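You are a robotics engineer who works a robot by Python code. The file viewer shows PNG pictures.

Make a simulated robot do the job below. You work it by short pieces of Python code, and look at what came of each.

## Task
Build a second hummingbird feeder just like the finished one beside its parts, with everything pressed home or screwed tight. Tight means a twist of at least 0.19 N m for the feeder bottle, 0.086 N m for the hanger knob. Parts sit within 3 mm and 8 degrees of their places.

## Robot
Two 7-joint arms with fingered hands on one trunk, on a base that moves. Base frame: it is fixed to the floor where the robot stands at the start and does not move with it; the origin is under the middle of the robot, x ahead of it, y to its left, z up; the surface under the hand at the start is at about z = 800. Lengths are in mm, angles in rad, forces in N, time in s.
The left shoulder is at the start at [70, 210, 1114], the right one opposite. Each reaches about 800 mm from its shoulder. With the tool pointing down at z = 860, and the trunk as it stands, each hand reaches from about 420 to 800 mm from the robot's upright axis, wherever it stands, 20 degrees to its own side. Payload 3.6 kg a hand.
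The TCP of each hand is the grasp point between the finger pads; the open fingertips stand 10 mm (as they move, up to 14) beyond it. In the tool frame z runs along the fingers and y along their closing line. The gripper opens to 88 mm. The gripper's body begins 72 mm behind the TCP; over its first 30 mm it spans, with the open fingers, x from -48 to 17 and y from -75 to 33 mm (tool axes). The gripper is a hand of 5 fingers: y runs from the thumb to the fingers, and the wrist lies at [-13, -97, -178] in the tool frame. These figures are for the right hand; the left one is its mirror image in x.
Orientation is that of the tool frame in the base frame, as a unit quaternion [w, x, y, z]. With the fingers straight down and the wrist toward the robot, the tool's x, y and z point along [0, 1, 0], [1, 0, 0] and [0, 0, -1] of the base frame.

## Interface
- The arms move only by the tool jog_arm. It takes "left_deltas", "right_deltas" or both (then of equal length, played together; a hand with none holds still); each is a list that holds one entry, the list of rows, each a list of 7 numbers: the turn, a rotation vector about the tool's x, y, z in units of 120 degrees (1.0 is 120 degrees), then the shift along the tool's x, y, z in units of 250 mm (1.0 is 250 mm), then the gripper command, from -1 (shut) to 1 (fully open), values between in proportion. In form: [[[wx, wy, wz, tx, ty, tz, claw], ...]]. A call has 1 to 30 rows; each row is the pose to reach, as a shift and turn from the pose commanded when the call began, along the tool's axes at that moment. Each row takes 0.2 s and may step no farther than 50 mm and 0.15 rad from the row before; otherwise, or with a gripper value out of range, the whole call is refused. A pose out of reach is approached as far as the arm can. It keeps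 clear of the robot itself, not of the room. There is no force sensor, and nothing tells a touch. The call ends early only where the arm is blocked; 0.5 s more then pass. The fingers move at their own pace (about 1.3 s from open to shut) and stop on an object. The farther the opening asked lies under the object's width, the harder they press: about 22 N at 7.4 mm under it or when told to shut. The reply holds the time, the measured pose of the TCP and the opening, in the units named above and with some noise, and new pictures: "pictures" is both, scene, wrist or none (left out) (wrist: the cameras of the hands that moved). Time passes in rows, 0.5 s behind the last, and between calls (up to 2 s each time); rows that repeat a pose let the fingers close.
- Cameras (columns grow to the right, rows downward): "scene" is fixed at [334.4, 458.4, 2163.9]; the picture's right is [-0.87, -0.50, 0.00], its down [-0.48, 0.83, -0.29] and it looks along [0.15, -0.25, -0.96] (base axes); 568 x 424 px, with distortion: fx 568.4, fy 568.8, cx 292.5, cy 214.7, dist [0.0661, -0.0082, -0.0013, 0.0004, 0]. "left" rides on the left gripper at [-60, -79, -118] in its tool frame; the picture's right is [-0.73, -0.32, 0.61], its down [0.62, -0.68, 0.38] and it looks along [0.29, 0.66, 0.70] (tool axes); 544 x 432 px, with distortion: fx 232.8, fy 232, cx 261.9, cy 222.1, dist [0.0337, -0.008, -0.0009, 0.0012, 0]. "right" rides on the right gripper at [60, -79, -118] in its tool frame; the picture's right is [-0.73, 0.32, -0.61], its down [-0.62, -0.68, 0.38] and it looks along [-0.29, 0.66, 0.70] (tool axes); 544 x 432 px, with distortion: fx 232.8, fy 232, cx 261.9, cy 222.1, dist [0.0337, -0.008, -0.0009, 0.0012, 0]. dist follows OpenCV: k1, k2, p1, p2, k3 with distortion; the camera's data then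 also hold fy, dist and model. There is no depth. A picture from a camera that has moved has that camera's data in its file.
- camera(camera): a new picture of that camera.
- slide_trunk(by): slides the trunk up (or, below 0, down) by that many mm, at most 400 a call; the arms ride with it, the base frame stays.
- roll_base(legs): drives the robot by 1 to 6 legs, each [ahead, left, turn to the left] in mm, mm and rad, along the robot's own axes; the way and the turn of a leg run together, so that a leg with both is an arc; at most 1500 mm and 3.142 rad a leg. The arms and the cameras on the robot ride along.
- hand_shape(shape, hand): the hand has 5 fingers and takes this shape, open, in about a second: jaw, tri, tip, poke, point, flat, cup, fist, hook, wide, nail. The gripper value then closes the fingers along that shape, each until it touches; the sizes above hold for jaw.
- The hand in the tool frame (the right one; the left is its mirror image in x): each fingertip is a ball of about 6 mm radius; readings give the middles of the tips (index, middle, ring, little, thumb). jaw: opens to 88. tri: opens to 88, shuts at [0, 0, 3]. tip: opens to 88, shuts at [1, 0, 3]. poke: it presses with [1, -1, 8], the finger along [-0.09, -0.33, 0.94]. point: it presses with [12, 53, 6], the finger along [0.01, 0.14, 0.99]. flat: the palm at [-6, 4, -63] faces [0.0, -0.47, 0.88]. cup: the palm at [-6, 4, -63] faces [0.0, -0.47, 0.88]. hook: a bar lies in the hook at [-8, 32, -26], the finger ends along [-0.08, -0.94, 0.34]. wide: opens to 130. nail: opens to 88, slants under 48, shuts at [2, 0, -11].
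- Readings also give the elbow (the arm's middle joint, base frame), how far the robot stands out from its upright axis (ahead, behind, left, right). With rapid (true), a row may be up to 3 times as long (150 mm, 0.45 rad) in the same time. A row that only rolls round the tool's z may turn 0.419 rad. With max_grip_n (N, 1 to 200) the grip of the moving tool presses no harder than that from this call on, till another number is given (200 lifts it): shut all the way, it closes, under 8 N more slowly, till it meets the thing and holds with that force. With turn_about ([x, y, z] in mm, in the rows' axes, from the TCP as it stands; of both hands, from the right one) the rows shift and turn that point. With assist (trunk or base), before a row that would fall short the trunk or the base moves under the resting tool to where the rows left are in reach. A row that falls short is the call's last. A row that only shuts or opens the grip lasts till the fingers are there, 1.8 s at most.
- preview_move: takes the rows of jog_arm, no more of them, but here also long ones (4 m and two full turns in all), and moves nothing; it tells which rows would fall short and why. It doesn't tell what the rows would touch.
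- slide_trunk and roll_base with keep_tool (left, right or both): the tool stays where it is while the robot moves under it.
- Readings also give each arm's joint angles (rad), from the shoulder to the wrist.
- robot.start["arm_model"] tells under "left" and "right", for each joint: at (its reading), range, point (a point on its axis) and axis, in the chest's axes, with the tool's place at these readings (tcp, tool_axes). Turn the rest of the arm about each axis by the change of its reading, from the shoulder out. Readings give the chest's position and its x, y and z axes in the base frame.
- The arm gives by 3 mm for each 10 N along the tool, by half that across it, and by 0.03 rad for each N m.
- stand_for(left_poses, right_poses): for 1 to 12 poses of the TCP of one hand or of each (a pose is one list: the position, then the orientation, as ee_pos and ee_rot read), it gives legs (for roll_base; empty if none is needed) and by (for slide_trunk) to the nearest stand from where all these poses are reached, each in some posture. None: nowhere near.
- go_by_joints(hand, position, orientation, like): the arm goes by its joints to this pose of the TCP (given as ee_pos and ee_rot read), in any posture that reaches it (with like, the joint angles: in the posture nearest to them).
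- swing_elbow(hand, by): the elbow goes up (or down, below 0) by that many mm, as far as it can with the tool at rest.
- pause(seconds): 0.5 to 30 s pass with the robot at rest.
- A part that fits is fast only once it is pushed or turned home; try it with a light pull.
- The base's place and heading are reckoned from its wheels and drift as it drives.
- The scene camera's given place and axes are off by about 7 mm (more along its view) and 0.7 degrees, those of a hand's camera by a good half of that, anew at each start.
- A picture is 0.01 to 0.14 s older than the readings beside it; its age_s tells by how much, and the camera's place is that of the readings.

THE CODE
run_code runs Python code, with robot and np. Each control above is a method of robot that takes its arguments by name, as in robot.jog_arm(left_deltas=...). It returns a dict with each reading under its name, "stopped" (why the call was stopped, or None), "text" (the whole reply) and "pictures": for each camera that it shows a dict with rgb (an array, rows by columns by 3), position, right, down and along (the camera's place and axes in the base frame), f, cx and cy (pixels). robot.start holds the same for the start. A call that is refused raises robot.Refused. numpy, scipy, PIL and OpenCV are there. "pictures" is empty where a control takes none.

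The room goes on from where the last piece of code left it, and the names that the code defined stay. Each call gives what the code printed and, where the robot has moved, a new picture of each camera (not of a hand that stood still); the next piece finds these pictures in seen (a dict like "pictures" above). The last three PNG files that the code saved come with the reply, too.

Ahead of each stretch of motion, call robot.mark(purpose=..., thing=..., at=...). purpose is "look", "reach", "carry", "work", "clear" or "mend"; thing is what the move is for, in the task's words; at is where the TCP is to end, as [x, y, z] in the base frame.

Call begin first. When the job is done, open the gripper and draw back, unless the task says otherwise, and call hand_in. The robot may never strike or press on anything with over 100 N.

Request:
begin()

```text
The code runs in /workdir/runs/start0.
clock: 0.0
left_ee_pos: [449.2, 243.2, 1005.5]
left_ee_rot: [0.0, 0.707, 0.708, 0.0]
left_grip_width: 87.6
left_shape: jaw
left_fingertips: [[-5.4, 49.5, 2.4], [9.0, 49.4, 3.1], [22.4, 50.4, 0.4], [36.8, 47.9, -16.2], [-0.4, -50.3, 0.6]]
left_joint angles: [1.702, 1.264, -1.445, 2.327, 1.204, -1.412, 1.082]
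left_elbow: [189.6, 494.8, 1136.8]
right_ee_pos: [552.4, -134.5, 1070.6]
right_ee_rot: [0.0, 0.707, 0.707, -0.001]
right_grip_width: 87.6
right_shape: jaw
right_fingertips: [[5.8, 48.4, 2.4], [-8.5, 50.5, 3.3], [-23.6, 50.0, -0.6], [-35.9, 48.3, -16.5], [-0.5, -49.7, 1.1]]
right_joint angles: [1.941, 0.73, -1.607, 1.831, 1.311, -1.412, 1.126]
right_elbow: [302.4, -390.7, 1203.2]
trunk travel left (down, up): [-650.0, 290.0]
robot x, y, heading: [3.8, 0.6, -0.0]
stands out: [616.0, 267.0, 560.0, 456.0]
chest position: [3.4, 0.5, 1114.0]
chest axes: [[1.0, 0.0, -0.0026], [0.0, 1.0, -0.0005], [0.0026, 0.0005, 1.0]]
at 0 s; pictures: scene, right, left
```

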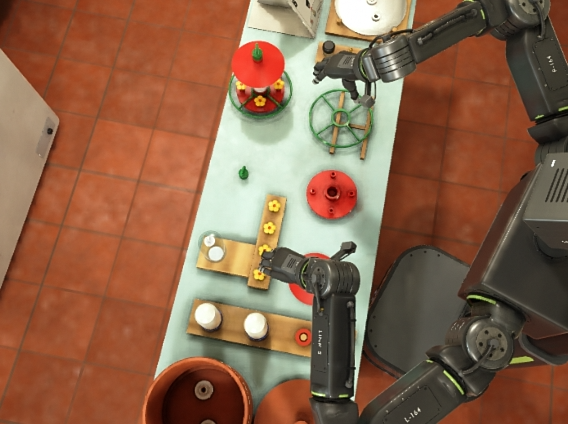

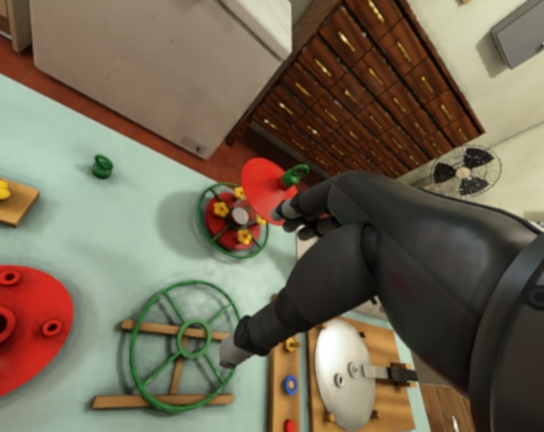

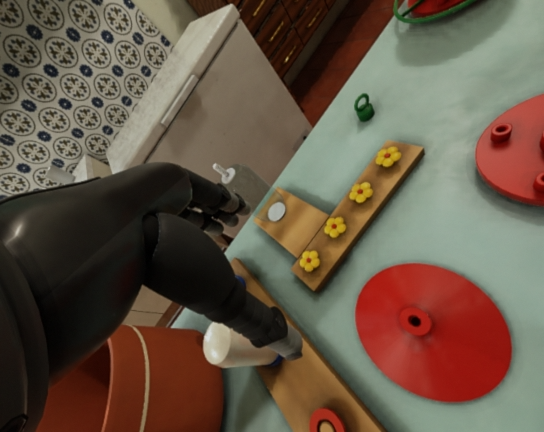

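```python
import cv2, json, os
from PIL import Image
print(robot.start.keys())
print(robot.start["arm_model"])
P=robot.start["pictures"]
for k,v in P.items():
    print(k,{a:(b if a!='rgb' else b.shape) for a,b in v.items()})
def crop(img,box,s,name):
    x0,y0,x1,y1=box
    c=cv2.resize(img[y0:y1,x0:x1],None,fx=s,fy=s,interpolation=cv2.INTER_CUBIC)
    Image.fromarray(c).save(name)
crop(P['scene']['rgb'],(200,0,420,230),5,'a.png')
crop(P['scene']['rgb'],(160,150,390,380),5,'b.png')
crop(P['right']['rgb'],(170,130,330,290),7,'c.png')
print(os.getcwd(), os.listdir('.'))
```

```text
dict_keys(['stopped', 'text', 'clock', 'left_ee_pos', 'left_ee_rot', 'left_grip_width', 'left_shape', 'left_fingertips', 'left_joint angles', 'left_elbow', 'right_ee_pos', 'right_ee_rot', 'right_grip_width', 'right_shape', 'right_fingertips', 'right_joint angles', 'right_elbow', 'trunk travel left (down, up)', 'robot x, y, heading', 'stands out', 'chest position', 'chest axes', 'pictures', 'arm_model'])
{'left': {'at': [1.7017, 1.26414, -1.44513, 2.32687, 1.20375, -1.41197, 1.08245], 'range': [[-1.15192, 2.96706], [-0.40143, 2.56563], [-2.56563, 2.56563], [0.03491, 2.51327], [-2.86234, 2.86234], [-1.41372, 1.41372], [-3.00197, 3.00197]], 'point': [[67.1, 141.8, 0.4], [67.1, 209.7, 0.4], [94.6, 297.5, 4.2], [185.7, 493.5, 20.2], [253.7, 426.4, 40.4], [345.7, 253.7, 70.9], [379.0, 253.8, 27.1]], 'axis': [[0.0, -1.0, -0.0005], [-0.1331, -0.0005, 0.9911], [-0.2992, -0.9533, -0.0406], [0.2505, -0.0374, -0.9674], [-0.4647, 0.872, -0.154], [-0.7029, -0.469, -0.5348], [-0.6053, -0.0005, 0.796]], 'slides': [False, False, False, False, False, False, False], 'tcp': [443.4, 241.3, -106.5], 'tool_axes': [[-0.0002, 1.0, 0.0005], [1.0, 0.0002, 0.0044], [0.0044, 0.0005, -1.0]]}, 'right': {'at': [1.94046, 0.73025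, -1.60762, 1.83068, 1.31109, -1.41249, 1.12556], 'range': [[-1.15192, 2.96706], [-0.40143, 2.56563], [-2.56563, 2.56563], [0.03491, 2.51327], [-2.86234, 2.86234], [-1.41372, 1.41372], [-3.00197, 3.00197]], 'point': [[67.1, -142.9, 0.3], [67.1, -210.8, 0.2], [131.0, -272.2, 25.1], [298.5, -393.8, 89.3], [363.2, -324.0, 110.8], [449.3, -147.6, 136.9], [482.6, -147.6, 93.1]], 'axis': [[0.0, -1.0, -0.0005], [0.3637, 0.0005, -0.9315], [0.694, -0.6672, 0.2706], [-0.3406, 0.0269, 0.9398], [0.4346, 0.8909, 0.132], [0.7183, -0.4313, 0.5459], [0.605, -0.0003, -0.7963]], 'slides': [False, False, False, False, False, False, False], 'tcp': [546.9, -135.0, -40.5], 'tool_axes': [[0.0008, 1.0, 0.0003], [1.0, -0.0008, 0.0039], [0.0039, 0.0003, -1.0]]}}
scene {'position': array([ 334.4,  458.4, 2163.9]), 'right': array([-0.8651, -0.5016,  0.    ]), 'down': array([-0.4798,  0.8277, -0.2911]), 'along': array([ 0.146 , -0.2518, -0.9567]), 'f': 568.4, 'cx': 292.5, 'cy': 214.7, 'fy': 568.8, 'dist': array([ 0.0661, -0.0082, -0.0013,  0.0004,  0.    ]), 'model': 'radial', 'age_s': 0.05, 'rgb': (424, 568, 3)}
right {'position': array([ 474. ,  -75.5, 1188.3]), 'right': array([ 0.3243, -0.7257,  0.6067]), 'down': array([-0.6823, -0.6237, -0.3814]), 'along': array([ 0.6552, -0.2903, -0.6975]), 'f': 232.8, 'cx': 261.9, 'cy': 222.1, 'fy': 232.0, 'dist': array([ 0.0337, -0.008 , -0.0009,  0.0012,  0.    ]), 'model': 'radial', 'age_s': 0.022, 'rgb': (432, 544, 3)}
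left {'position': array([ 370.4,  183. , 1122.9]), 'right': array([-0.3235, -0.7253, -0.6076]), 'down': array([-0.6812,  0.6242, -0.3824]), 'along': array([ 0.6566,  0.2902, -0.6961]), 'f': 232.8, 'cx': 261.9, 'cy': 222.1, 'fy': 232.0, 'dist': array([ 0.0337, -0.008 , -0.0009,  0.0012,  0.    ]), 'model': 'radial', 'age_s': 0.03, 'rgb': (432, 544, 3)}
/workdir/runs/start0 ['now.json', '.link', '.new', 'a.png', '.mark', 'c.png', '.shown', 'printed.txt', 'pics', 'b.png']
at 0 s; pictures: a.png, b.png, c.png
```

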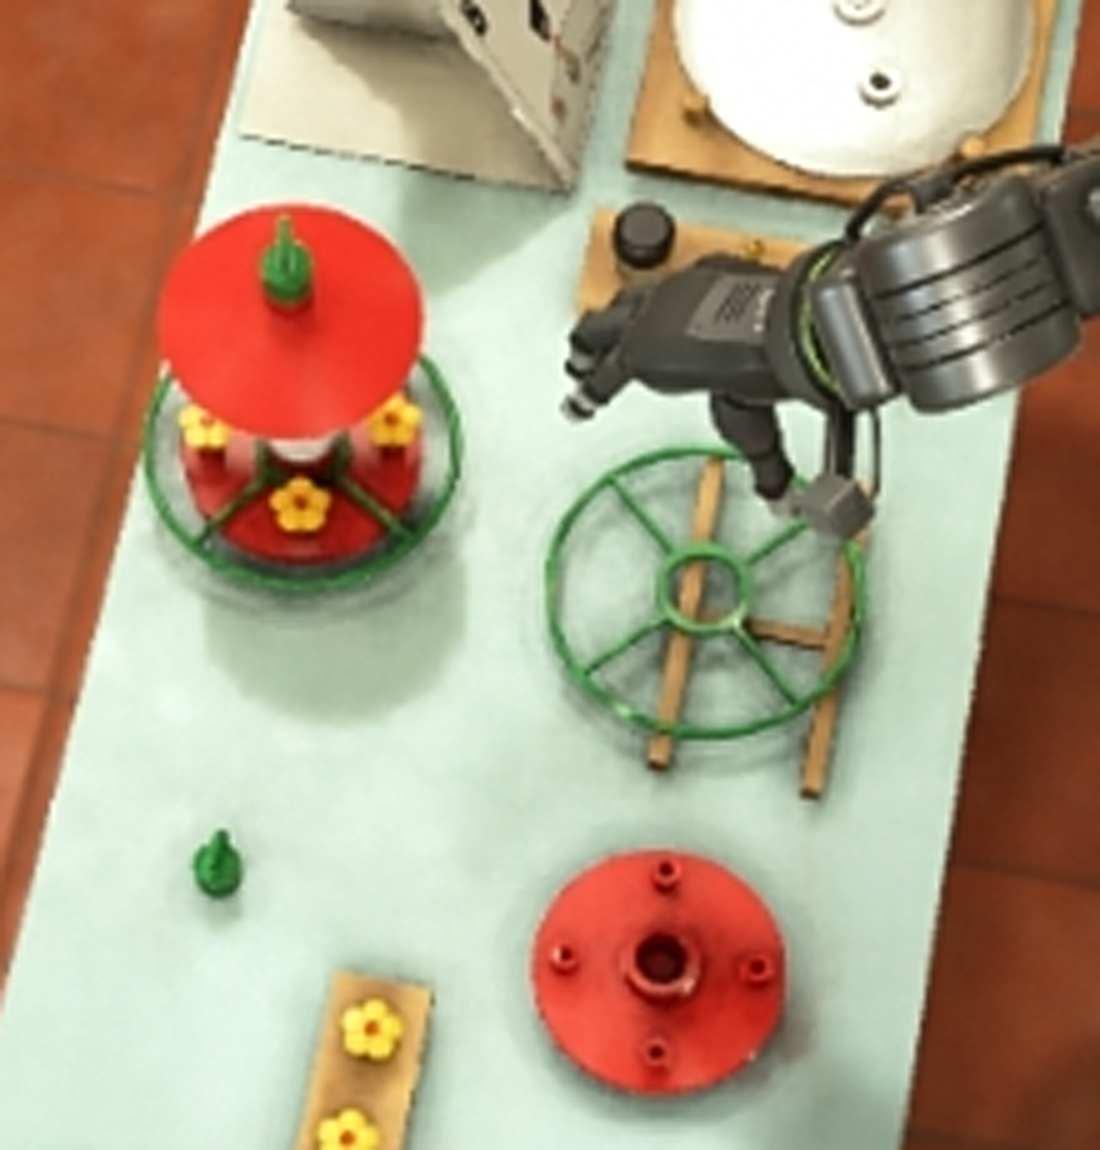

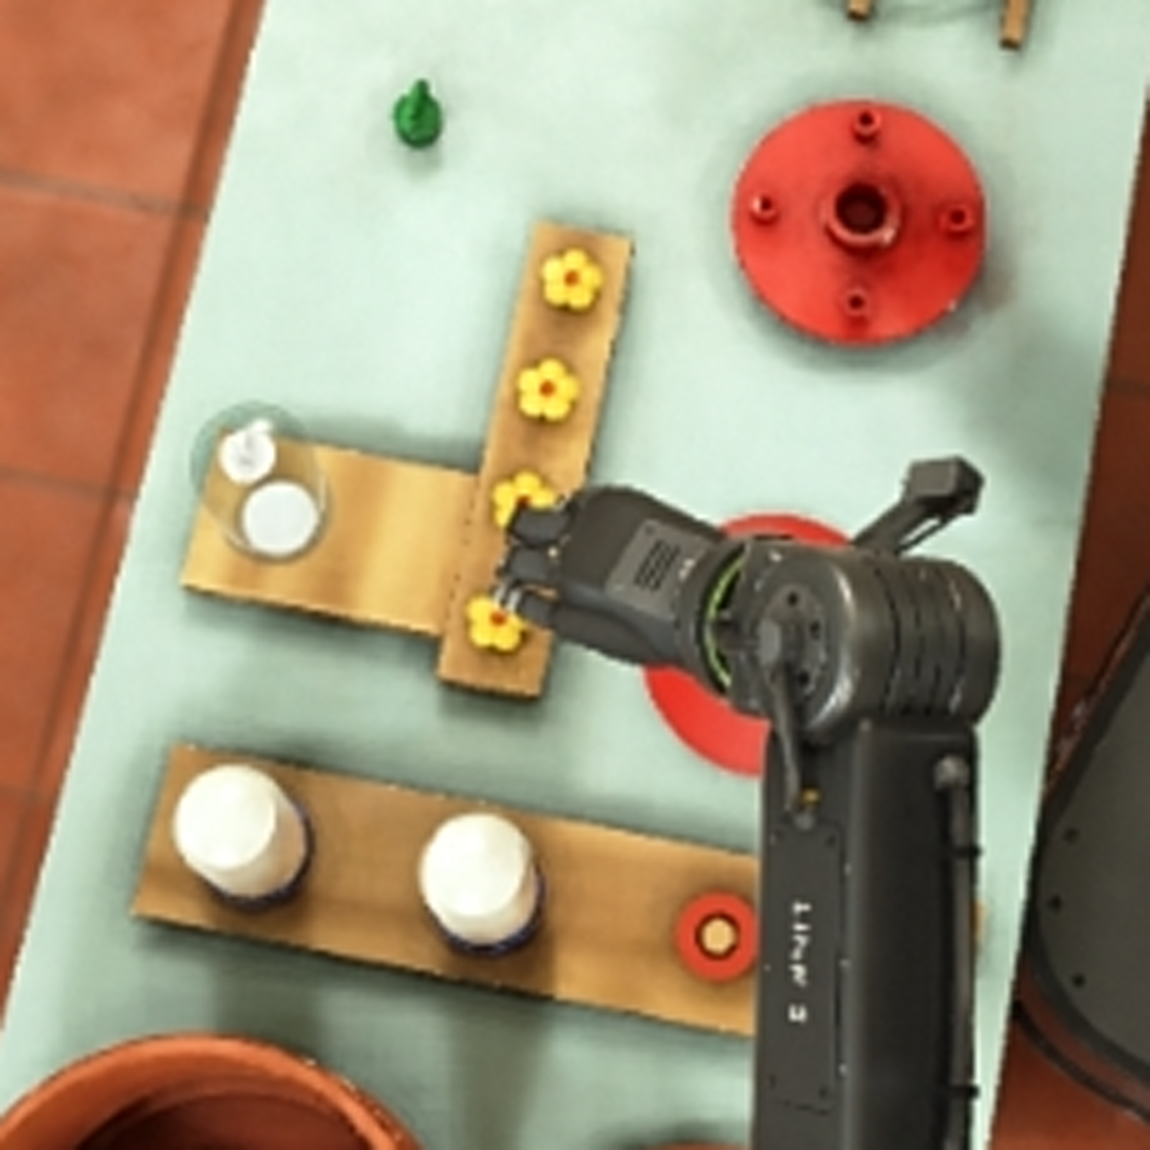

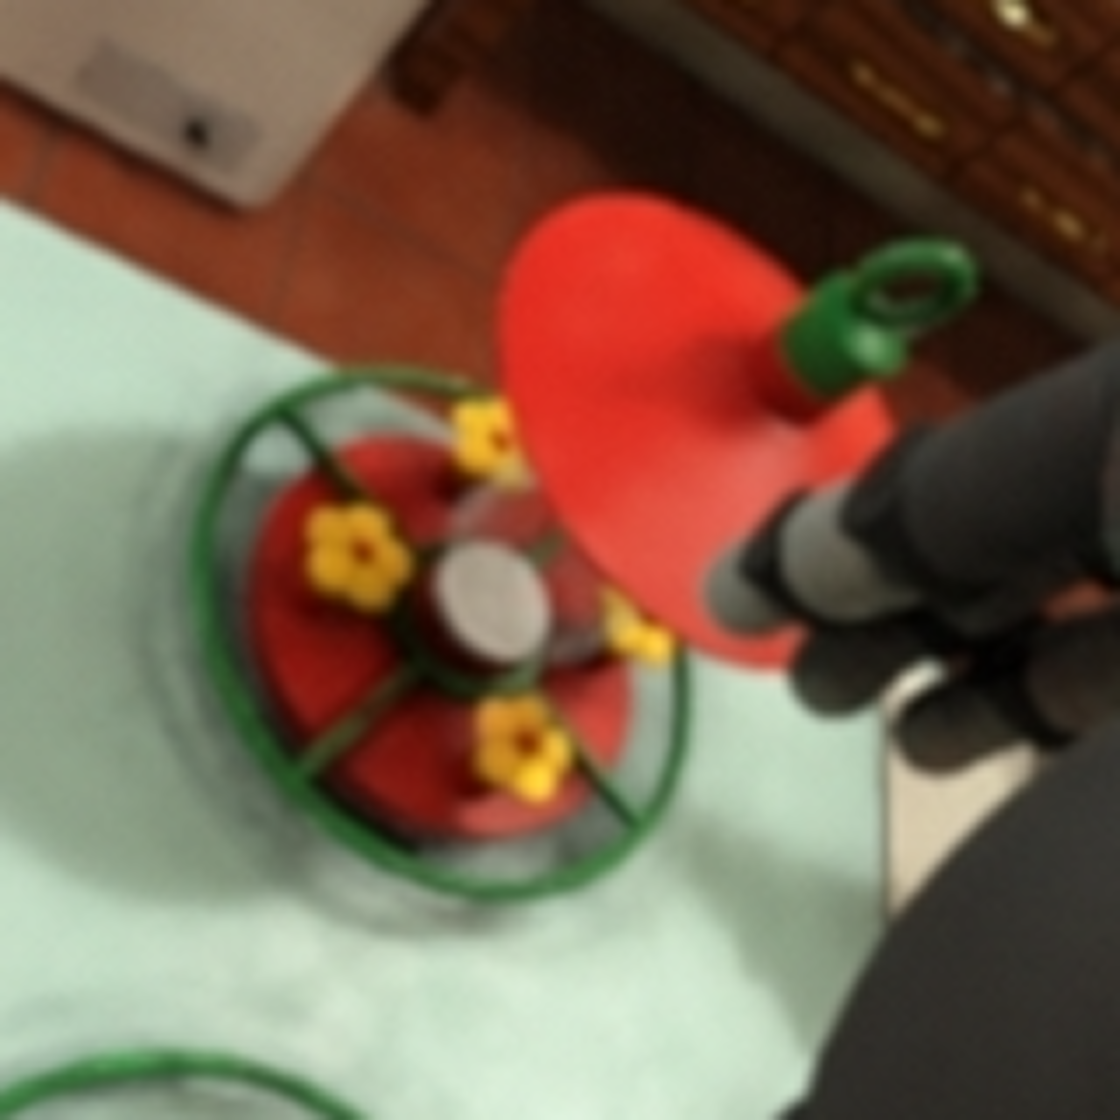

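```python
def avg(cam,n=8):
    ims=[];
    for i in range(n):
        r=robot.camera(camera=cam); p=r['pictures'][cam]; ims.append(p['rgb'].astype(np.float32))
    p=dict(p); p['rgb']=np.clip(np.mean(ims,0),0,255).astype(np.uint8); p['stack']=ims
    return p,r
S0,r=avg('scene'); print(r['text']); L0,_=avg('left'); R0,r=avg('right'); print(r['text'])
crop(L0['rgb'],(190,70,440,320),5,'a.png')
crop(L0['rgb'],(330,70,544,420),4,'b.png')
crop(R0['rgb'],(0,130,300,432),4,'c.png')
```

```text
taken
taken
at 0 s; pictures: a.png, b.png, c.png
```

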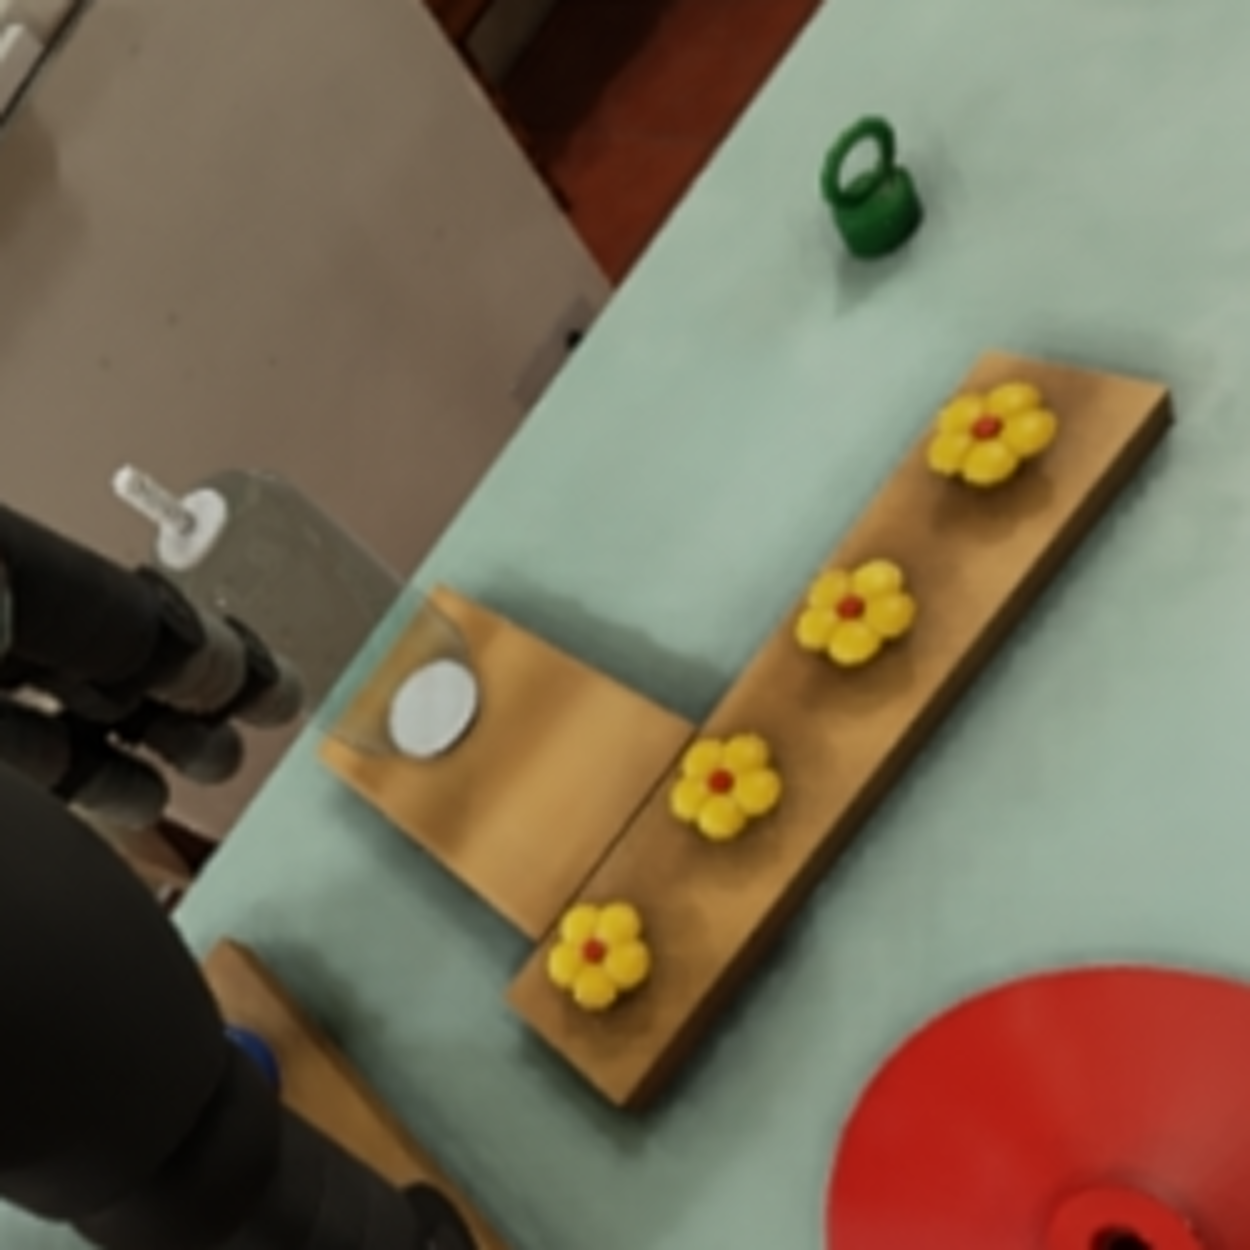

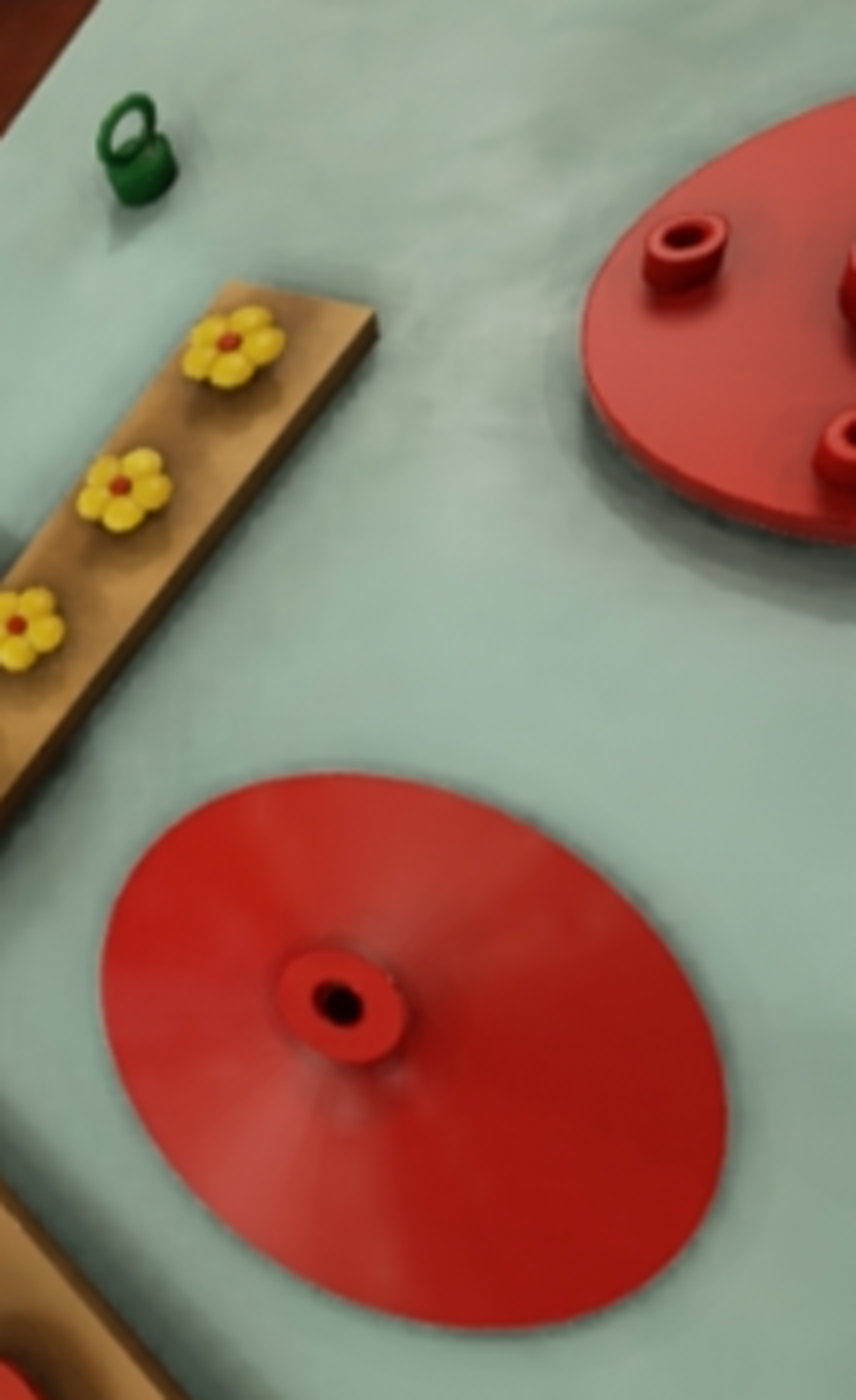

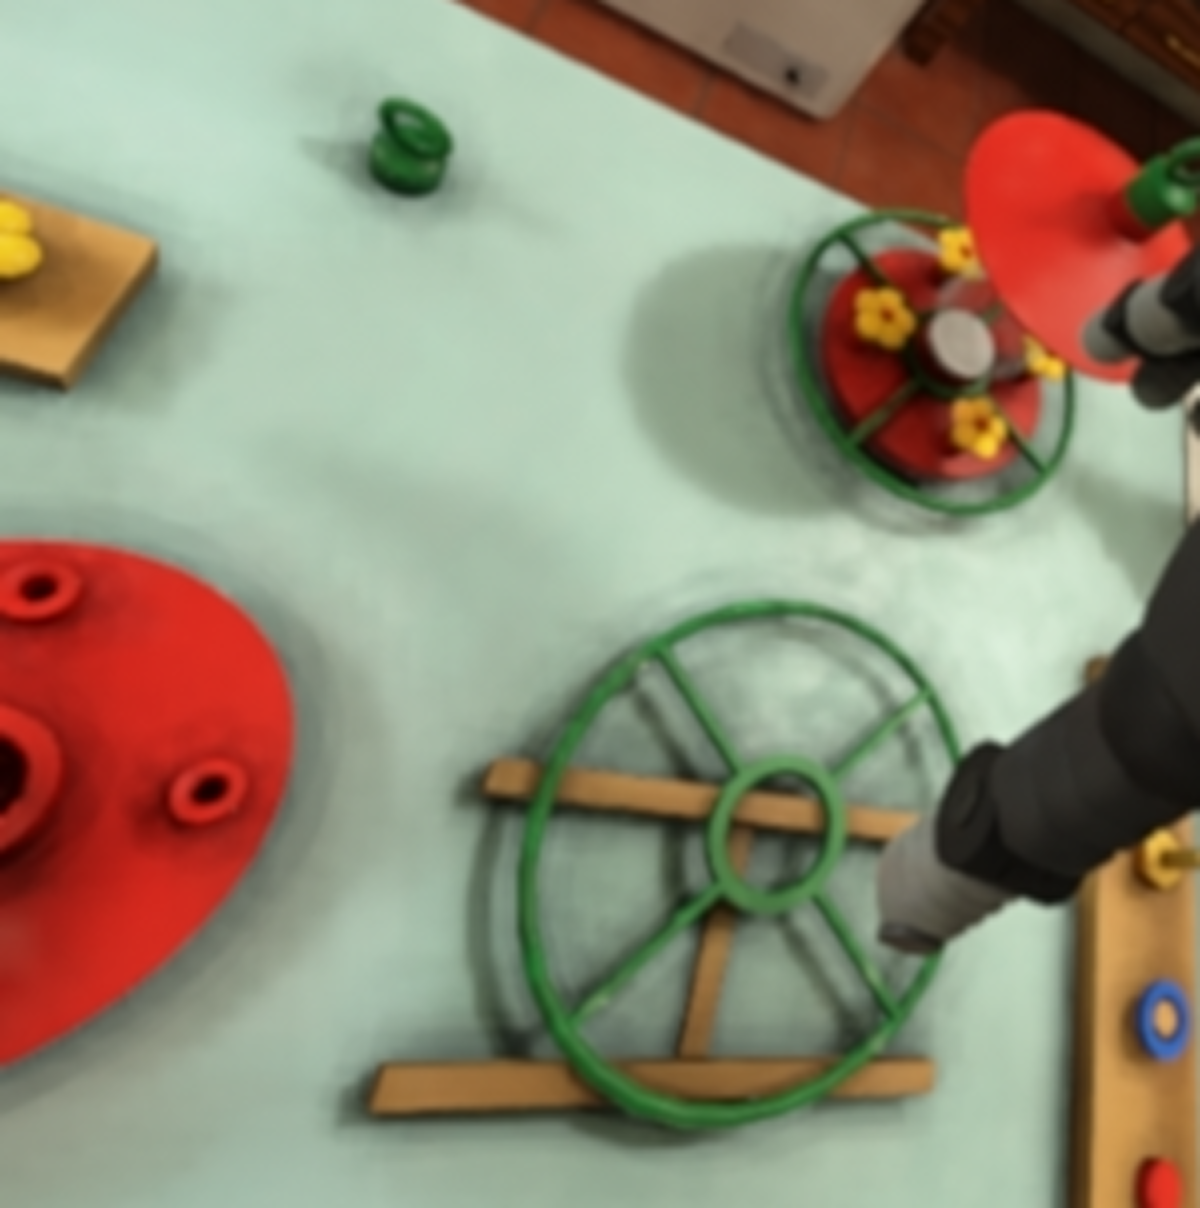

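```python
from scipy.spatial.transform import Rotation as Rot
from scipy.optimize import least_squares
np.set_printoptions(precision=2,suppress=True,linewidth=150)
def Kd(p): return np.array([[p['f'],0,p['cx']],[0,p['fy'],p['cy']],[0,0,1.]]), np.array(p['dist'],float)
def Rc(p):
    R=np.array([p['right'],p['down'],p['along']],float)
    u,s,vt=np.linalg.svd(R); return u@vt
def proj(p,X):
    X=np.atleast_2d(np.array(X,float)); Y=(X-p['position'])@Rc(p).T
    x=Y[:,0]/Y[:,2]; y=Y[:,1]/Y[:,2]; k1,k2,p1,p2,k3=p['dist']; r2=x*x+y*y
    d=1+k1*r2+k2*r2*r2+k3*r2**3
    xd=x*d+2*p1*x*y+p2*(r2+2*x*x); yd=y*d+p1*(r2+2*y*y)+2*p2*x*y
    return np.stack([p['f']*xd+p['cx'],p['fy']*yd+p['cy']],1)
def ray(p,uv):
    uv=np.atleast_2d(np.array(uv,float)); K,d=Kd(p)
    n=cv2.undistortPointsIter(uv.reshape(-1,1,2),K,d,None,None,(cv2.TERM_CRITERIA_COUNT|cv2.TERM_CRITERIA_EPS,50,1e-9)).reshape(-1,2)
    D=np.c_[n,np.ones(len(n))]@Rc(p); return D/np.linalg.norm(D,axis=1,keepdims=True)
def onz(p,uv,z):
    D=ray(p,uv); t=(z-p['position'][2])/D[:,2]; return np.squeeze(p['position']+D*t[:,None])
def tri(*obs):
    A=np.zeros((3,3)); b=np.zeros(3)
    for p,uv in obs:
        d=ray(p,uv)[0]; M=np.eye(3)-np.outer(d,d); A+=M; b+=M@p['position']
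    X=np.linalg.solve(A,b)
    return X,[np.round(proj(p,X)[0]-uv,1) for p,uv in obs]
def px(box,s,u,v): return np.array([box[0]+(u+0.5)/s-0.5, box[1]+(v+0.5)/s-0.5])
def ortho(p,z,xr,yr,s,name=None,grid=10):
    # top view: up = +x, left = +y
    xs=np.arange(xr[1],xr[0],-1/s); ys=np.arange(yr[1],yr[0],-1/s)
    XX,YY=np.meshgrid(xs,ys,indexing='ij'); X=np.c_[XX.ravel(),YY.ravel(),np.full(XX.size,z)]
    uv=proj(p,X).astype(np.float32).reshape(len(xs),len(ys),2)
    im=cv2.remap(p['rgb'],uv[...,0],uv[...,1],cv2.INTER_CUBIC)
    if grid:
        for x in range(int(np.ceil(xr[0]/grid))*grid,int(xr[1]),grid):
            r=int(round((xr[1]-x)*s)); cv2.line(im,(0,r),(8,r),(0,0,255),1); cv2.putText(im,str(x),(10,r+4),0,0.4,(0,0,255),1)
        for y in range(int(np.ceil(yr[0]/grid))*grid,int(yr[1]),grid):
            c=int(round((yr[1]-y)*s)); cv2.line(im,(c,0),(c,8),(0,0,255),1); cv2.putText(im,str(y),(c-12,20),0,0.4,(0,0,255),1)
    if name: Image.fromarray(im).save(name)
    return im
Sa=lambda u,v: px((200,0),5,u,v); Sb=lambda u,v: px((160,150),5,u,v)
La=lambda u,v: px((190,70),5,u,v); Lb=lambda u,v: px((330,70),4,u,v); Rc_=lambda u,v: px((0,130),4,u,v); Rd=lambda u,v: px((170,130),7,u,v)
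print('f1',tri((S0,Sb(572,279)),(L0,La(987,428))))
print('f2',tri((S0,Sb(548,388)),(L0,La(851,608))))
print('f3',onz(L0,La(721,781),835))
print('f4',tri((S0,Sb(497,619)),(L0,La(594,951))))
print('rack corner',tri((S0,Sb(633,238)),(L0,La(1168,388)),(R0,Rc_(62,377))))
print('rack corner2',tri((S0,Sb(537,222)),(L0,La(987,352)),(R0,Rc_(157,243))))
print('port far',tri((S0,Sb(763,206)),(L0,Lb(686,236)),(R0,Rc_(38,588))))
print('port right',tri((S0,Sb(866,122)),(R0,Rc_(208,790))))
print('bottle disc',tri((S0,Sb(281,518)),(L0,La(434,708))))
print('bottle top disc',tri((S0,Sb(247,454)),(L0,La(191,528))))
print('stud top',tri((S0,Sb(255,430)),(L0,La(125,480))))
print('knob top',tri((S0,Sb(421,90)),(L0,La(850,135)),(R0,Rc_(425,112))))
print('ring hub',tri((S0,Sa(704,588)),(R0,Rc_(778,833))))
print('model flower left',tri((S0,Sa(300,503)),(R0,Rd(364,552))))
print('model flower near',tri((S0,Sa(393,420)),(R0,Rd(526,741))))
print('model knob',tri((S0,Sa(286,240)),(R0,Rd(912,287))))
ortho(S0,800,(250,850),(-400,450),1.5,'a.png',50)
```

```text
f1 (array([589.67, 101.97, 828.12]), [array([ 1.5, -2.3]), array([-4.2,  3.9])])
f2 (array([574.16, 156.07, 820.45]), [array([ 0.6, -2. ]), array([-2.1,  3.1])])
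f3 [547.29 207.97 835.  ]
f4 (array([537.09, 270.23, 816.15]), [array([-0.2, -0.7]), array([-0.1,  1.1])])
rack corner (array([574.08,  60.45, 804.22]), [array([ 3.2, -1.8]), array([-0.7,  5.9]), array([ 4.4, -7.3])])
rack corner2 (array([621.86,  77.87, 805.14]), [array([ 2.6, -2. ]), array([-0.3,  5.7]), array([ 3.1, -5.8])])
port far (array([522.05,  15.57, 822.96]), [array([ 4.2, -2.6]), array([-3.9,  7.6]), array([ 3.1, -9.2])])
port right (array([501.05, -52.49, 787.77]), [array([3.1, 1.1]), array([ 5.1, -7.3])])
bottle disc (array([654.2 , 278.24, 816.09]), [array([-0. , -1.5]), array([-0.6,  1.9])])
bottle top disc (array([652.58, 277.6 , 943.14]), [array([ 0.1, -1.7]), array([-0.9,  2.6])])
stud top (array([646.45, 273.34, 972.87]), [array([ 0.1, -0.7]), array([-0.3,  1. ])])
knob top (array([703.57,  56.7 , 835.29]), [array([ 1.7, -2. ]), array([0.4, 4.8]), array([ 0.8, -4.2])])
ring hub (array([ 601.35, -294.52,  593.45]), [array([0.4, 0.5]), array([ 0.7, -0.7])])
model flower left (array([ 777.22, -132.21,  812.59]), [array([ 0. , -2.2]), array([-2.9, -0.1])])
model flower near (array([ 758.51, -200.64,  814.96]), [array([ 0.7, -3. ]), array([-3.7, -0.7])])
model knob (array([ 791.77, -169.22,  994.61]), [array([ 1.3, -2.8]), array([-4.2, -1.6])])
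at 0 s; pictures: a.png
```

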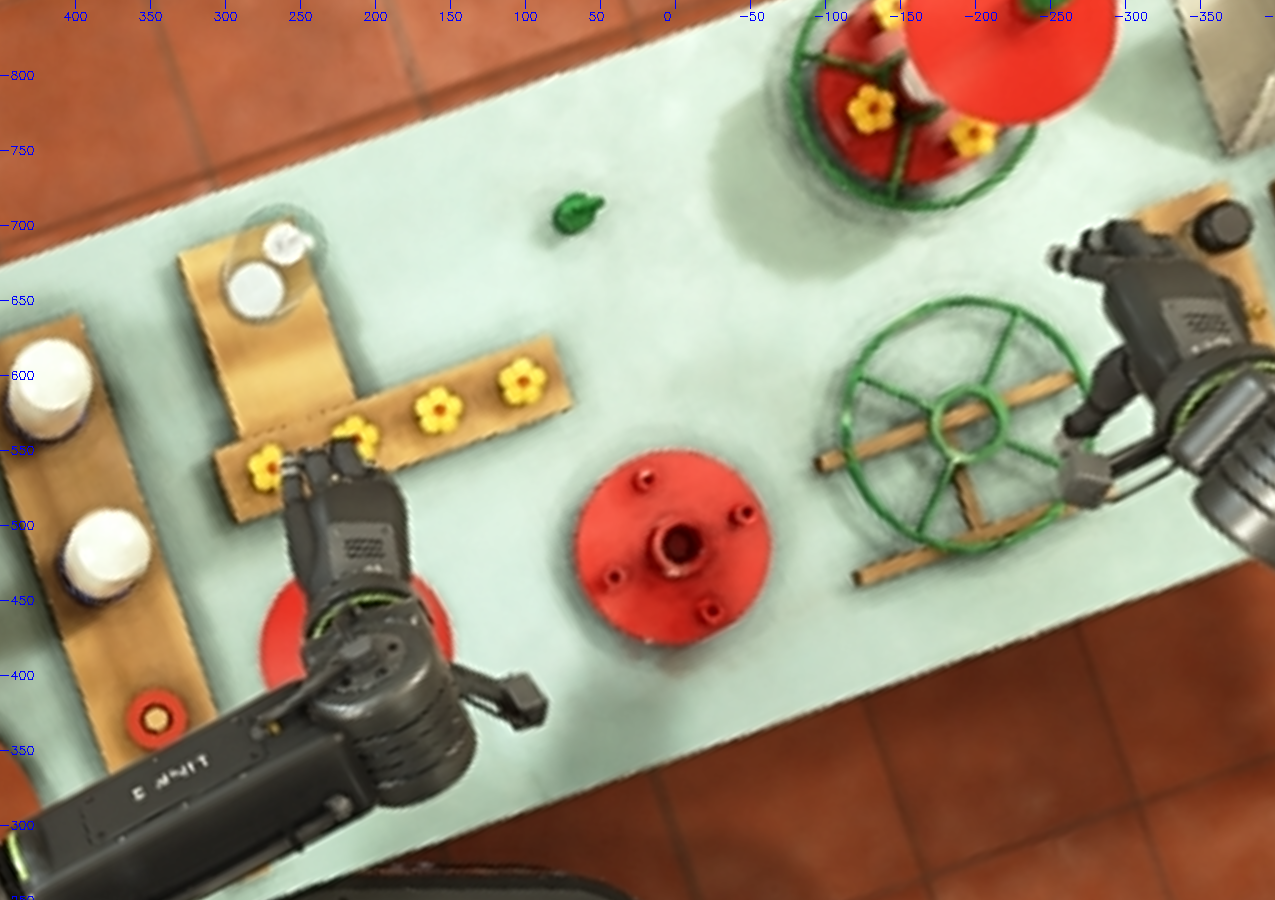

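```python
for i in range(4):
    r=robot.camera(camera='left'); p=r['pictures']['left']
    print(r.keys() if i==0 else '', p['position'],np.round(p['right'],4).tolist(),np.round(p['along'],4).tolist(),p['age_s'])
print(np.std(np.array(L0['stack']),0).mean(), np.std(np.array(S0['stack']),0).mean())
print([m for m in dir(robot) if not m.startswith('_')])
S0,r=avg('scene',16)
crop(S0['rgb'],(220,30,300,125),12,'a.png')
crop(S0['rgb'],(295,80,385,230),8,'b.png')
crop(L0['rgb'],(380,0,544,230),5,'c.png')
```

```text
dict_keys(['stopped', 'text', 'taken', 'pictures']) [ 370.4  183.  1122.9] [-0.3235, -0.7253, -0.6076] [0.6566, 0.2902, -0.6961] 0.03
 [ 370.4  183.  1122.9] [-0.3235, -0.7253, -0.6076] [0.6566, 0.2902, -0.6961] 0.03
 [ 370.4  183.  1122.9] [-0.3235, -0.7253, -0.6076] [0.6566, 0.2902, -0.6961] 0.03
 [ 370.4  183.  1122.9] [-0.3235, -0.7253, -0.6076] [0.6566, 0.2902, -0.6961] 0.03
3.4715872 0.7035591
['Refused', 'start']
at 0 s; pictures: a.png, b.png, c.png
```

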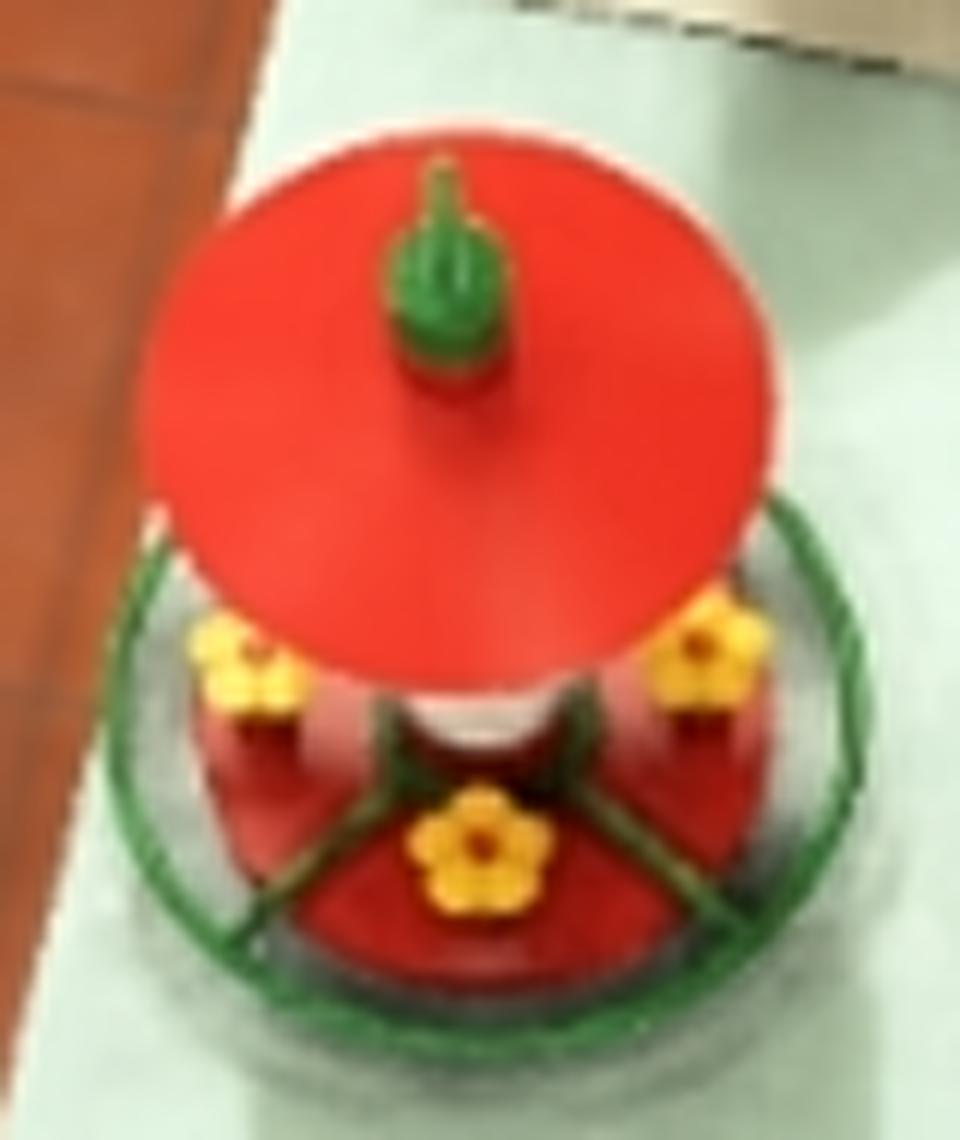

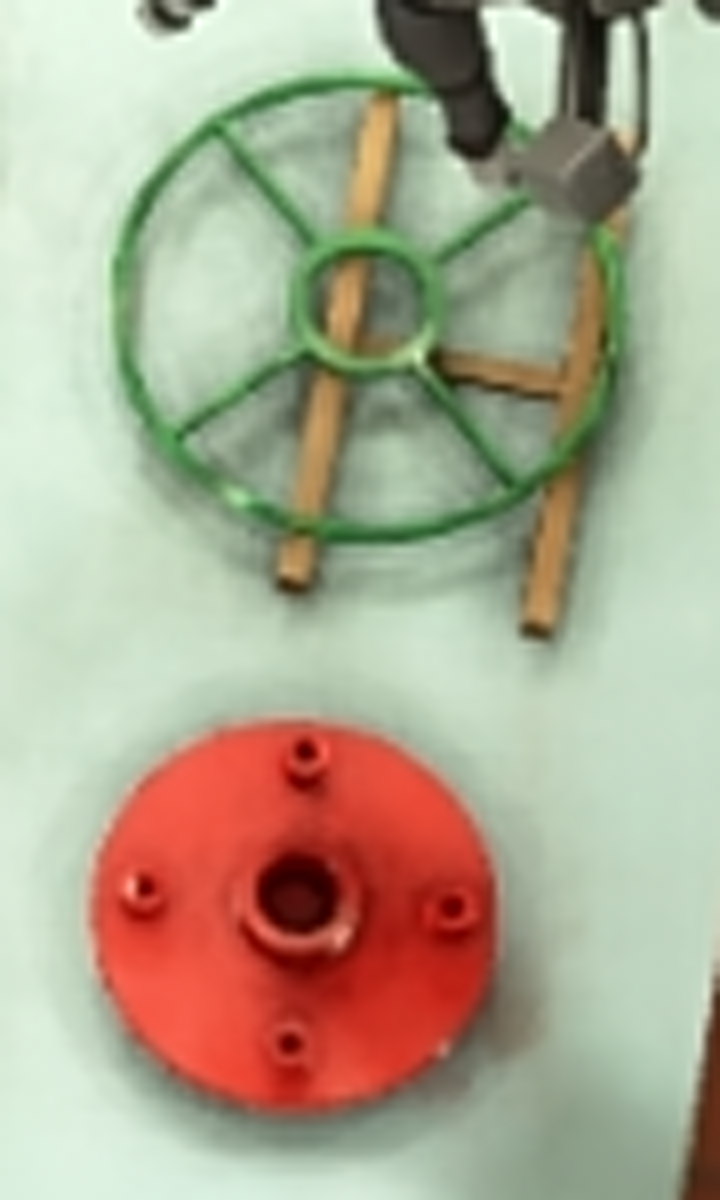

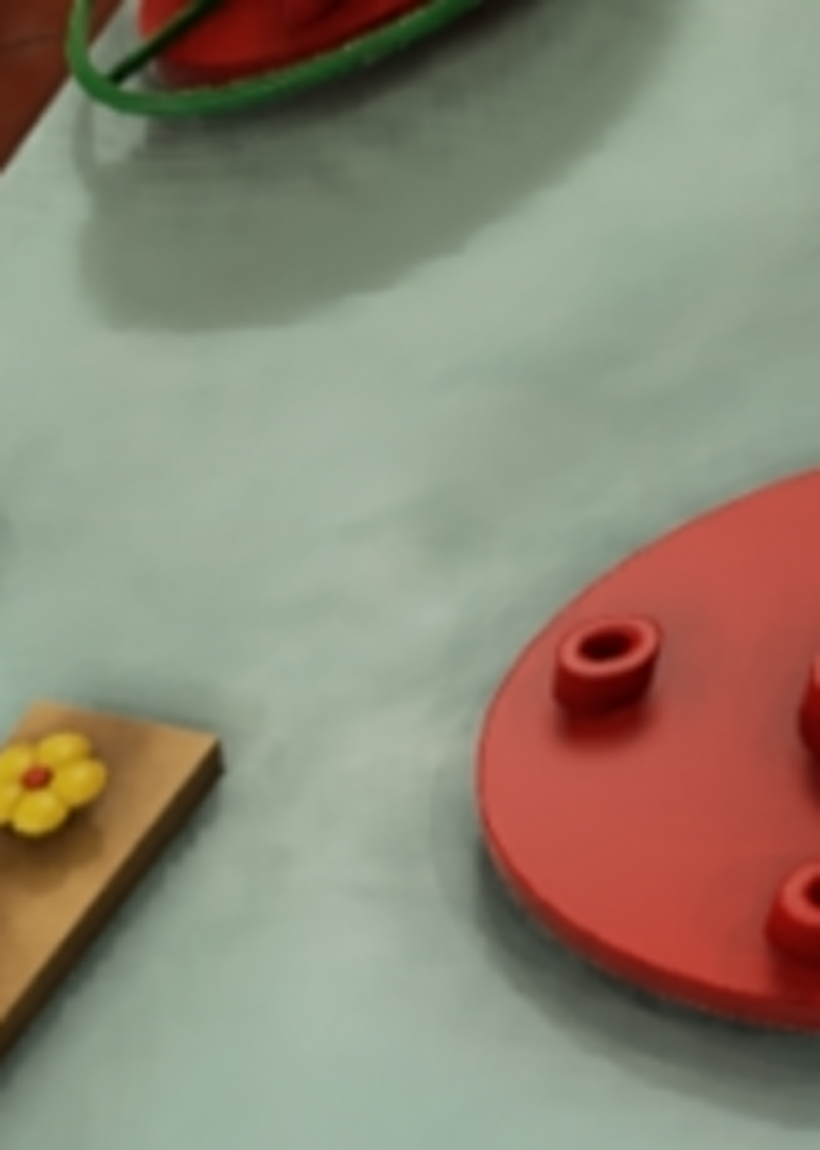

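```python
import scipy.ndimage as ndi
VIEWS={}   # name -> dict(p,cam,tcp)
PAR={}     # name -> [value, prior mean, prior sigma]
def par(n,v,s=None):
    if n not in PAR: PAR[n]=[float(v),float(v),s]
def V(): return {k:v[0] for k,v in PAR.items()}
for c,(st,sr) in dict(scene=(8,0.012),left=(4,0.007),right=(4,0.007)).items():
    for a in 'xyz': par(c+'_t'+a,0,st); par(c+'_r'+a,0,sr)
def addview(name,p,cam,tcp=None):
    VIEWS[name]=dict(p=p,cam=cam,tcp=None if tcp is None else np.array(tcp,float))
    if cam!='scene':
        for a in 'xyz': par(name+'_nt'+a,0,0.35); par(name+'_nr'+a,0,0.0015)
def corr(p,cam,v):
    R=Rc(p); q=dict(p)
    pos=p['position']+np.array([v[cam+'_t'+a] for a in 'xyz'])@R
    R=Rot.from_rotvec([v[cam+'_r'+a] for a in 'xyz']).as_matrix()@R
    q['position']=pos; q['right'],q['down'],q['along']=R; return q
def cv(name,v=None):
    v=v or V(); w=VIEWS[name]; q=corr(w['p'],w['cam'],v)
    if w['cam']!='scene':
        N=Rot.from_rotvec([v[name+'_nr'+a] for a in 'xyz']).as_matrix()
        q['position']=w['tcp']+N@(q['position']-w['tcp'])+np.array([v[name+'_nt'+a] for a in 'xyz'])
        for k in('right','down','along'): q[k]=N@q[k]
    return q
OBS={} # key -> dict(view,kind,fn,uv,sig)
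def pt(view,key,fn,uv,sig=0.4): OBS[(view,key)]=dict(view=view,kind='pt',fn=fn,uv=np.array(uv,float),sig=sig)
def circ_pts(c,r,t): return np.c_[c[0]+r*np.cos(t),c[1]+r*np.sin(t),np.full(len(t),c[2])]
def curve_res(q,X,X2,uv):
    a=proj(q,X); b=proj(q,X2); T=b-a; T/=np.linalg.norm(T,axis=1,keepdims=True)
    d=uv-a; return d[:,0]*T[:,1]-d[:,1]*T[:,0]
def ores(o,q,v):
    if o['kind']=='pt': return (proj(q,o['fn'](v))[0]-o['uv'])
    if o['kind']=='cv':
        return curve_res(q,o['fn'](v,o['t']),o['fn'](v,o['t']+1e-3),o['uv'])
def solve(free=None,keys=None,verbose=True,it=15):
    obs={k:o for k,o in OBS.items() if keys is None or keys(k)}
    names=[n for n in PAR if (free is None or free(n))]
    class Tr(dict):
        def __getitem__(s,k): s.used.add(k); return dict.__getitem__(s,k)
    v=V(); deps={}; vdeps={}
    for w in set(o['view'] for o in obs.values()):
        t=Tr(v); t.used=set(); cv(w,t); vdeps[w]=t.used
    qs={w:cv(w,v) for w in vdeps}
    for k,o in obs.items():
        t=Tr(v); t.used=set(); ores(o,qs[o['view']],t); deps[k]=t.used
    used=set().union(*deps.values(),*vdeps.values()); names=[n for n in names if n in used]; idx={n:i for i,n in enumerate(names)}
    for _ in range(it):
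        H=np.zeros((len(names),)*2); g=np.zeros(len(names)); qs={w:cv(w,v) for w in vdeps}; dq={}
        for k,o in obs.items():
            w=o['view']; r0=ores(o,qs[w],v); ns=[n for n in deps[k]|vdeps[w] if n in idx]; J=np.zeros((len(r0),len(ns)))
            for j,n in enumerate(ns):
                e=1e-5; v[n]+=e
                if n in vdeps[w]:
                    if (w,n) not in dq: dq[w,n]=cv(w,v)
                    q=dq[w,n]
                else: q=qs[w]
                J[:,j]=(ores(o,q,v)-r0)/e; v[n]-=e
            rs=o.get('rob',3*o['sig']) if _>2 else 1e3
            W=1/o['sig']**2/(1+(r0/rs)**2); ii=[idx[n] for n in ns]
            H[np.ix_(ii,ii)]+=J.T@(J*W[:,None]); g[ii]+=J.T@(r0*W)
        for n,i in idx.items():
            s=PAR[n][2] or 100; H[i,i]+=1/s**2; g[i]+=(v[n]-PAR[n][1])/s**2
        d=-np.linalg.solve(H,g)
        for n,i in idx.items(): v[n]+=d[i]
        if _>4 and np.abs(d).max()<2e-3: break
    C=np.linalg.inv(H); global SD; SD={n:np.sqrt(C[i,i]) for n,i in idx.items()}
    for n in names: PAR[n][0]=v[n]
    if verbose:
        for k,o in obs.items():
            r=ores(o,cv(o['view']),v); m=np.sqrt(np.mean(r**2))
            if m>verbose*0.5: print('  ',k,'rms %.2f'%m, r if o['kind']=='pt' else len(r))
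def show(*pre):
    print('; '.join('%s=%.*f(%.*f)'%(n,4 if abs(x[0])<3.2 and ('_r' in n or 'yaw' in n) else 1,x[0],4 if SD.get(n,0)<0.05 else 1,SD.get(n,0)) for n,x in PAR.items() if n.startswith(pre)))
def P3(n,X,z=None):
    par(n+'_x',X[0]);par(n+'_y',X[1]); z=z or n+'_z'; par(z,X[2]); return lambda v:np.array([v[n+'_x'],v[n+'_y'],v[z]])
st=robot.start
addview('S0',S0,'scene'); addview('L0',L0,'left',st['left_ee_pos']); addview('R0',R0,'right',st['right_ee_pos'])
F={}
for i,X in enumerate([(590,102),(574,156),(555,212),(537,270)]): F['f%d'%(i+1)]=P3('f%d'%(i+1),X+(828,),'f_z')
for n,X in dict(k1=(574,60),k2=(622,78),k3=(500,290),k4=(548,305),k5=(680,330),k6=(700,255)).items(): F[n]=P3(n,X+(810,),'k_z')
par('b_x',480);par('b_y',0);par('b_yaw',0.43);par('d_portR',47);par('d_portz',830)
def port(i,b='b'): return lambda v:np.array([v[b+'_x']+v['d_portR']*np.cos(v[b+'_yaw']+i*np.pi/2),v[b+'_y']+v['d_portR']*np.sin(v[b+'_yaw']+i*np.pi/2),v['d_portz']])
par('m_x',780);par('m_y',-165);par('m_yaw',0.43);par('d_flz',840)
def mfl(i): return lambda v:port(i,'m')(v)*[1,1,0]+[0,0,v['d_flz']]
par('bo_x',654);par('bo_y',278);par('bo_z0',816);par('bo_z1',943)
for k,uv in dict(f1=Sb(572,279),f2=Sb(548,388),f4=Sb(497,619),k1=Sb(633,238),k2=Sb(537,222),k3=Sb(541,695),k4=Sb(439,678),k5=Sb(184,583)).items(): pt('S0',k,F[k],uv,0.3 if k[0]=='f' else 0.6)
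for k,uv in dict(f1=La(987,428),f2=La(851,608),f3=La(721,781),f4=La(594,951),k1=La(1168,388),k2=La(987,352),k3=La(624,1106),k4=La(506,996),k5=La(317,750)).items(): pt('L0',k,F[k],uv,0.3 if k[0]=='f' else 0.6)
pt('R0','k1',F['k1'],Rc_(62,377),.7); pt('R0','k2',F['k2'],Rc_(157,243),.7)
S2=lambda u,v: px((295,80),8,u,v); S3=lambda u,v: px((220,30),12,u,v)
for i,uv in enumerate([S2(144,888),S2(290,1043),S2(453,906),S2(306,752)]): pt('S0','p%d'%i,port(i),uv,.3)
pt('L0','p0',port(0),px((380,0),5,607,647),.3); pt('R0','p0',port(0),Rc_(38,588),.3); pt('R0','p3',port(3),Rc_(208,790),.3)
pt('S0','m1',mfl(1),S3(482,846),.3); pt('S0','m2',mfl(2),S3(700,646),.3); pt('S0','m0',mfl(0),S3(258,652),.5)
pt('R0','m1',mfl(1),Rd(364,552),.3); pt('R0','m2',mfl(2),Rd(526,741),.3); pt('R0','m0',mfl(0),Rd(503,441),.5)
b0=lambda v:[v['bo_x'],v['bo_y'],v['bo_z0']]; b1=lambda v:[v['bo_x'],v['bo_y'],v['bo_z1']]
pt('S0','bo0',b0,Sb(281,518)); pt('L0','bo0',b0,La(434,708)); pt('S0','bo1',b1,Sb(247,454)); pt('L0','bo1',b1,La(191,528))
par('g_x',560);par('g_y',-190);par('g_hubz',820,10)
gh=lambda v:[v['g_x'],v['g_y'],v['g_hubz']]
pt('S0','hub',gh,S2(367,299)); pt('R0','hub',gh,Rc_(778,833))
solve(); show('scene','left','right'); show('f','k','b','d_','m_','g_')
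```

```text
scene_tx=5.8(6.3); scene_rx=-0.0050(0.0045); scene_ty=-1.9(6.2); scene_ry=-0.0077(0.0047); scene_tz=-3.2(7.5); scene_rz=0.0006(0.0050); left_tx=3.6(3.0); left_rx=0.0046(0.0055); left_ty=-0.5(3.1); left_ry=-0.0081(0.0054); left_tz=0.4(2.9); left_rz=0.0019(0.0044); right_tx=-1.4(3.1); right_rx=-0.0010(0.0059); right_ty=-4.2(3.2); right_ry=-0.0010(0.0057); right_tz=-0.8(3.0); right_rz=-0.0063(0.0053)
f1_x=579.3(3.5); f1_y=94.2(3.2); f_z=835.5(4.2); f2_x=560.6(3.4); f2_y=148.9(3.1); f3_x=541.8(3.4); f3_y=203.4(3.2); f4_x=522.9(3.4); f4_y=258.5(3.3); k1_x=565.5(3.4); k1_y=57.0(3.2); k_z=820.1(4.2); k2_x=612.2(3.5); k2_y=73.5(3.3); k3_x=488.5(3.4); k3_y=277.3(3.4); k4_x=535.8(3.5); k4_y=293.8(3.5); k5_x=666.3(4.1); k5_y=316.8(3.7); k6_x=700.0(0.0000); k6_y=255.0(0.0000); b_x=472.8(3.2); b_y=-8.4(3.2); b_yaw=0.4561(0.0064); d_portR=47.7(0.4); d_portz=836.1(4.1); m_x=776.3(4.3); m_y=-166.8(4.0); m_yaw=0.5465(0.0099); d_flz=855.3(4.6); bo_x=640.8(3.7); bo_y=267.1(3.4); bo_z0=825.1(4.6); bo_z1=946.4(3.7); g_x=554.6(3.8); g_y=-206.1(4.8); g_hubz=819.8(7.7)
at 0 s; pictures: none, as the robot has not moved
```

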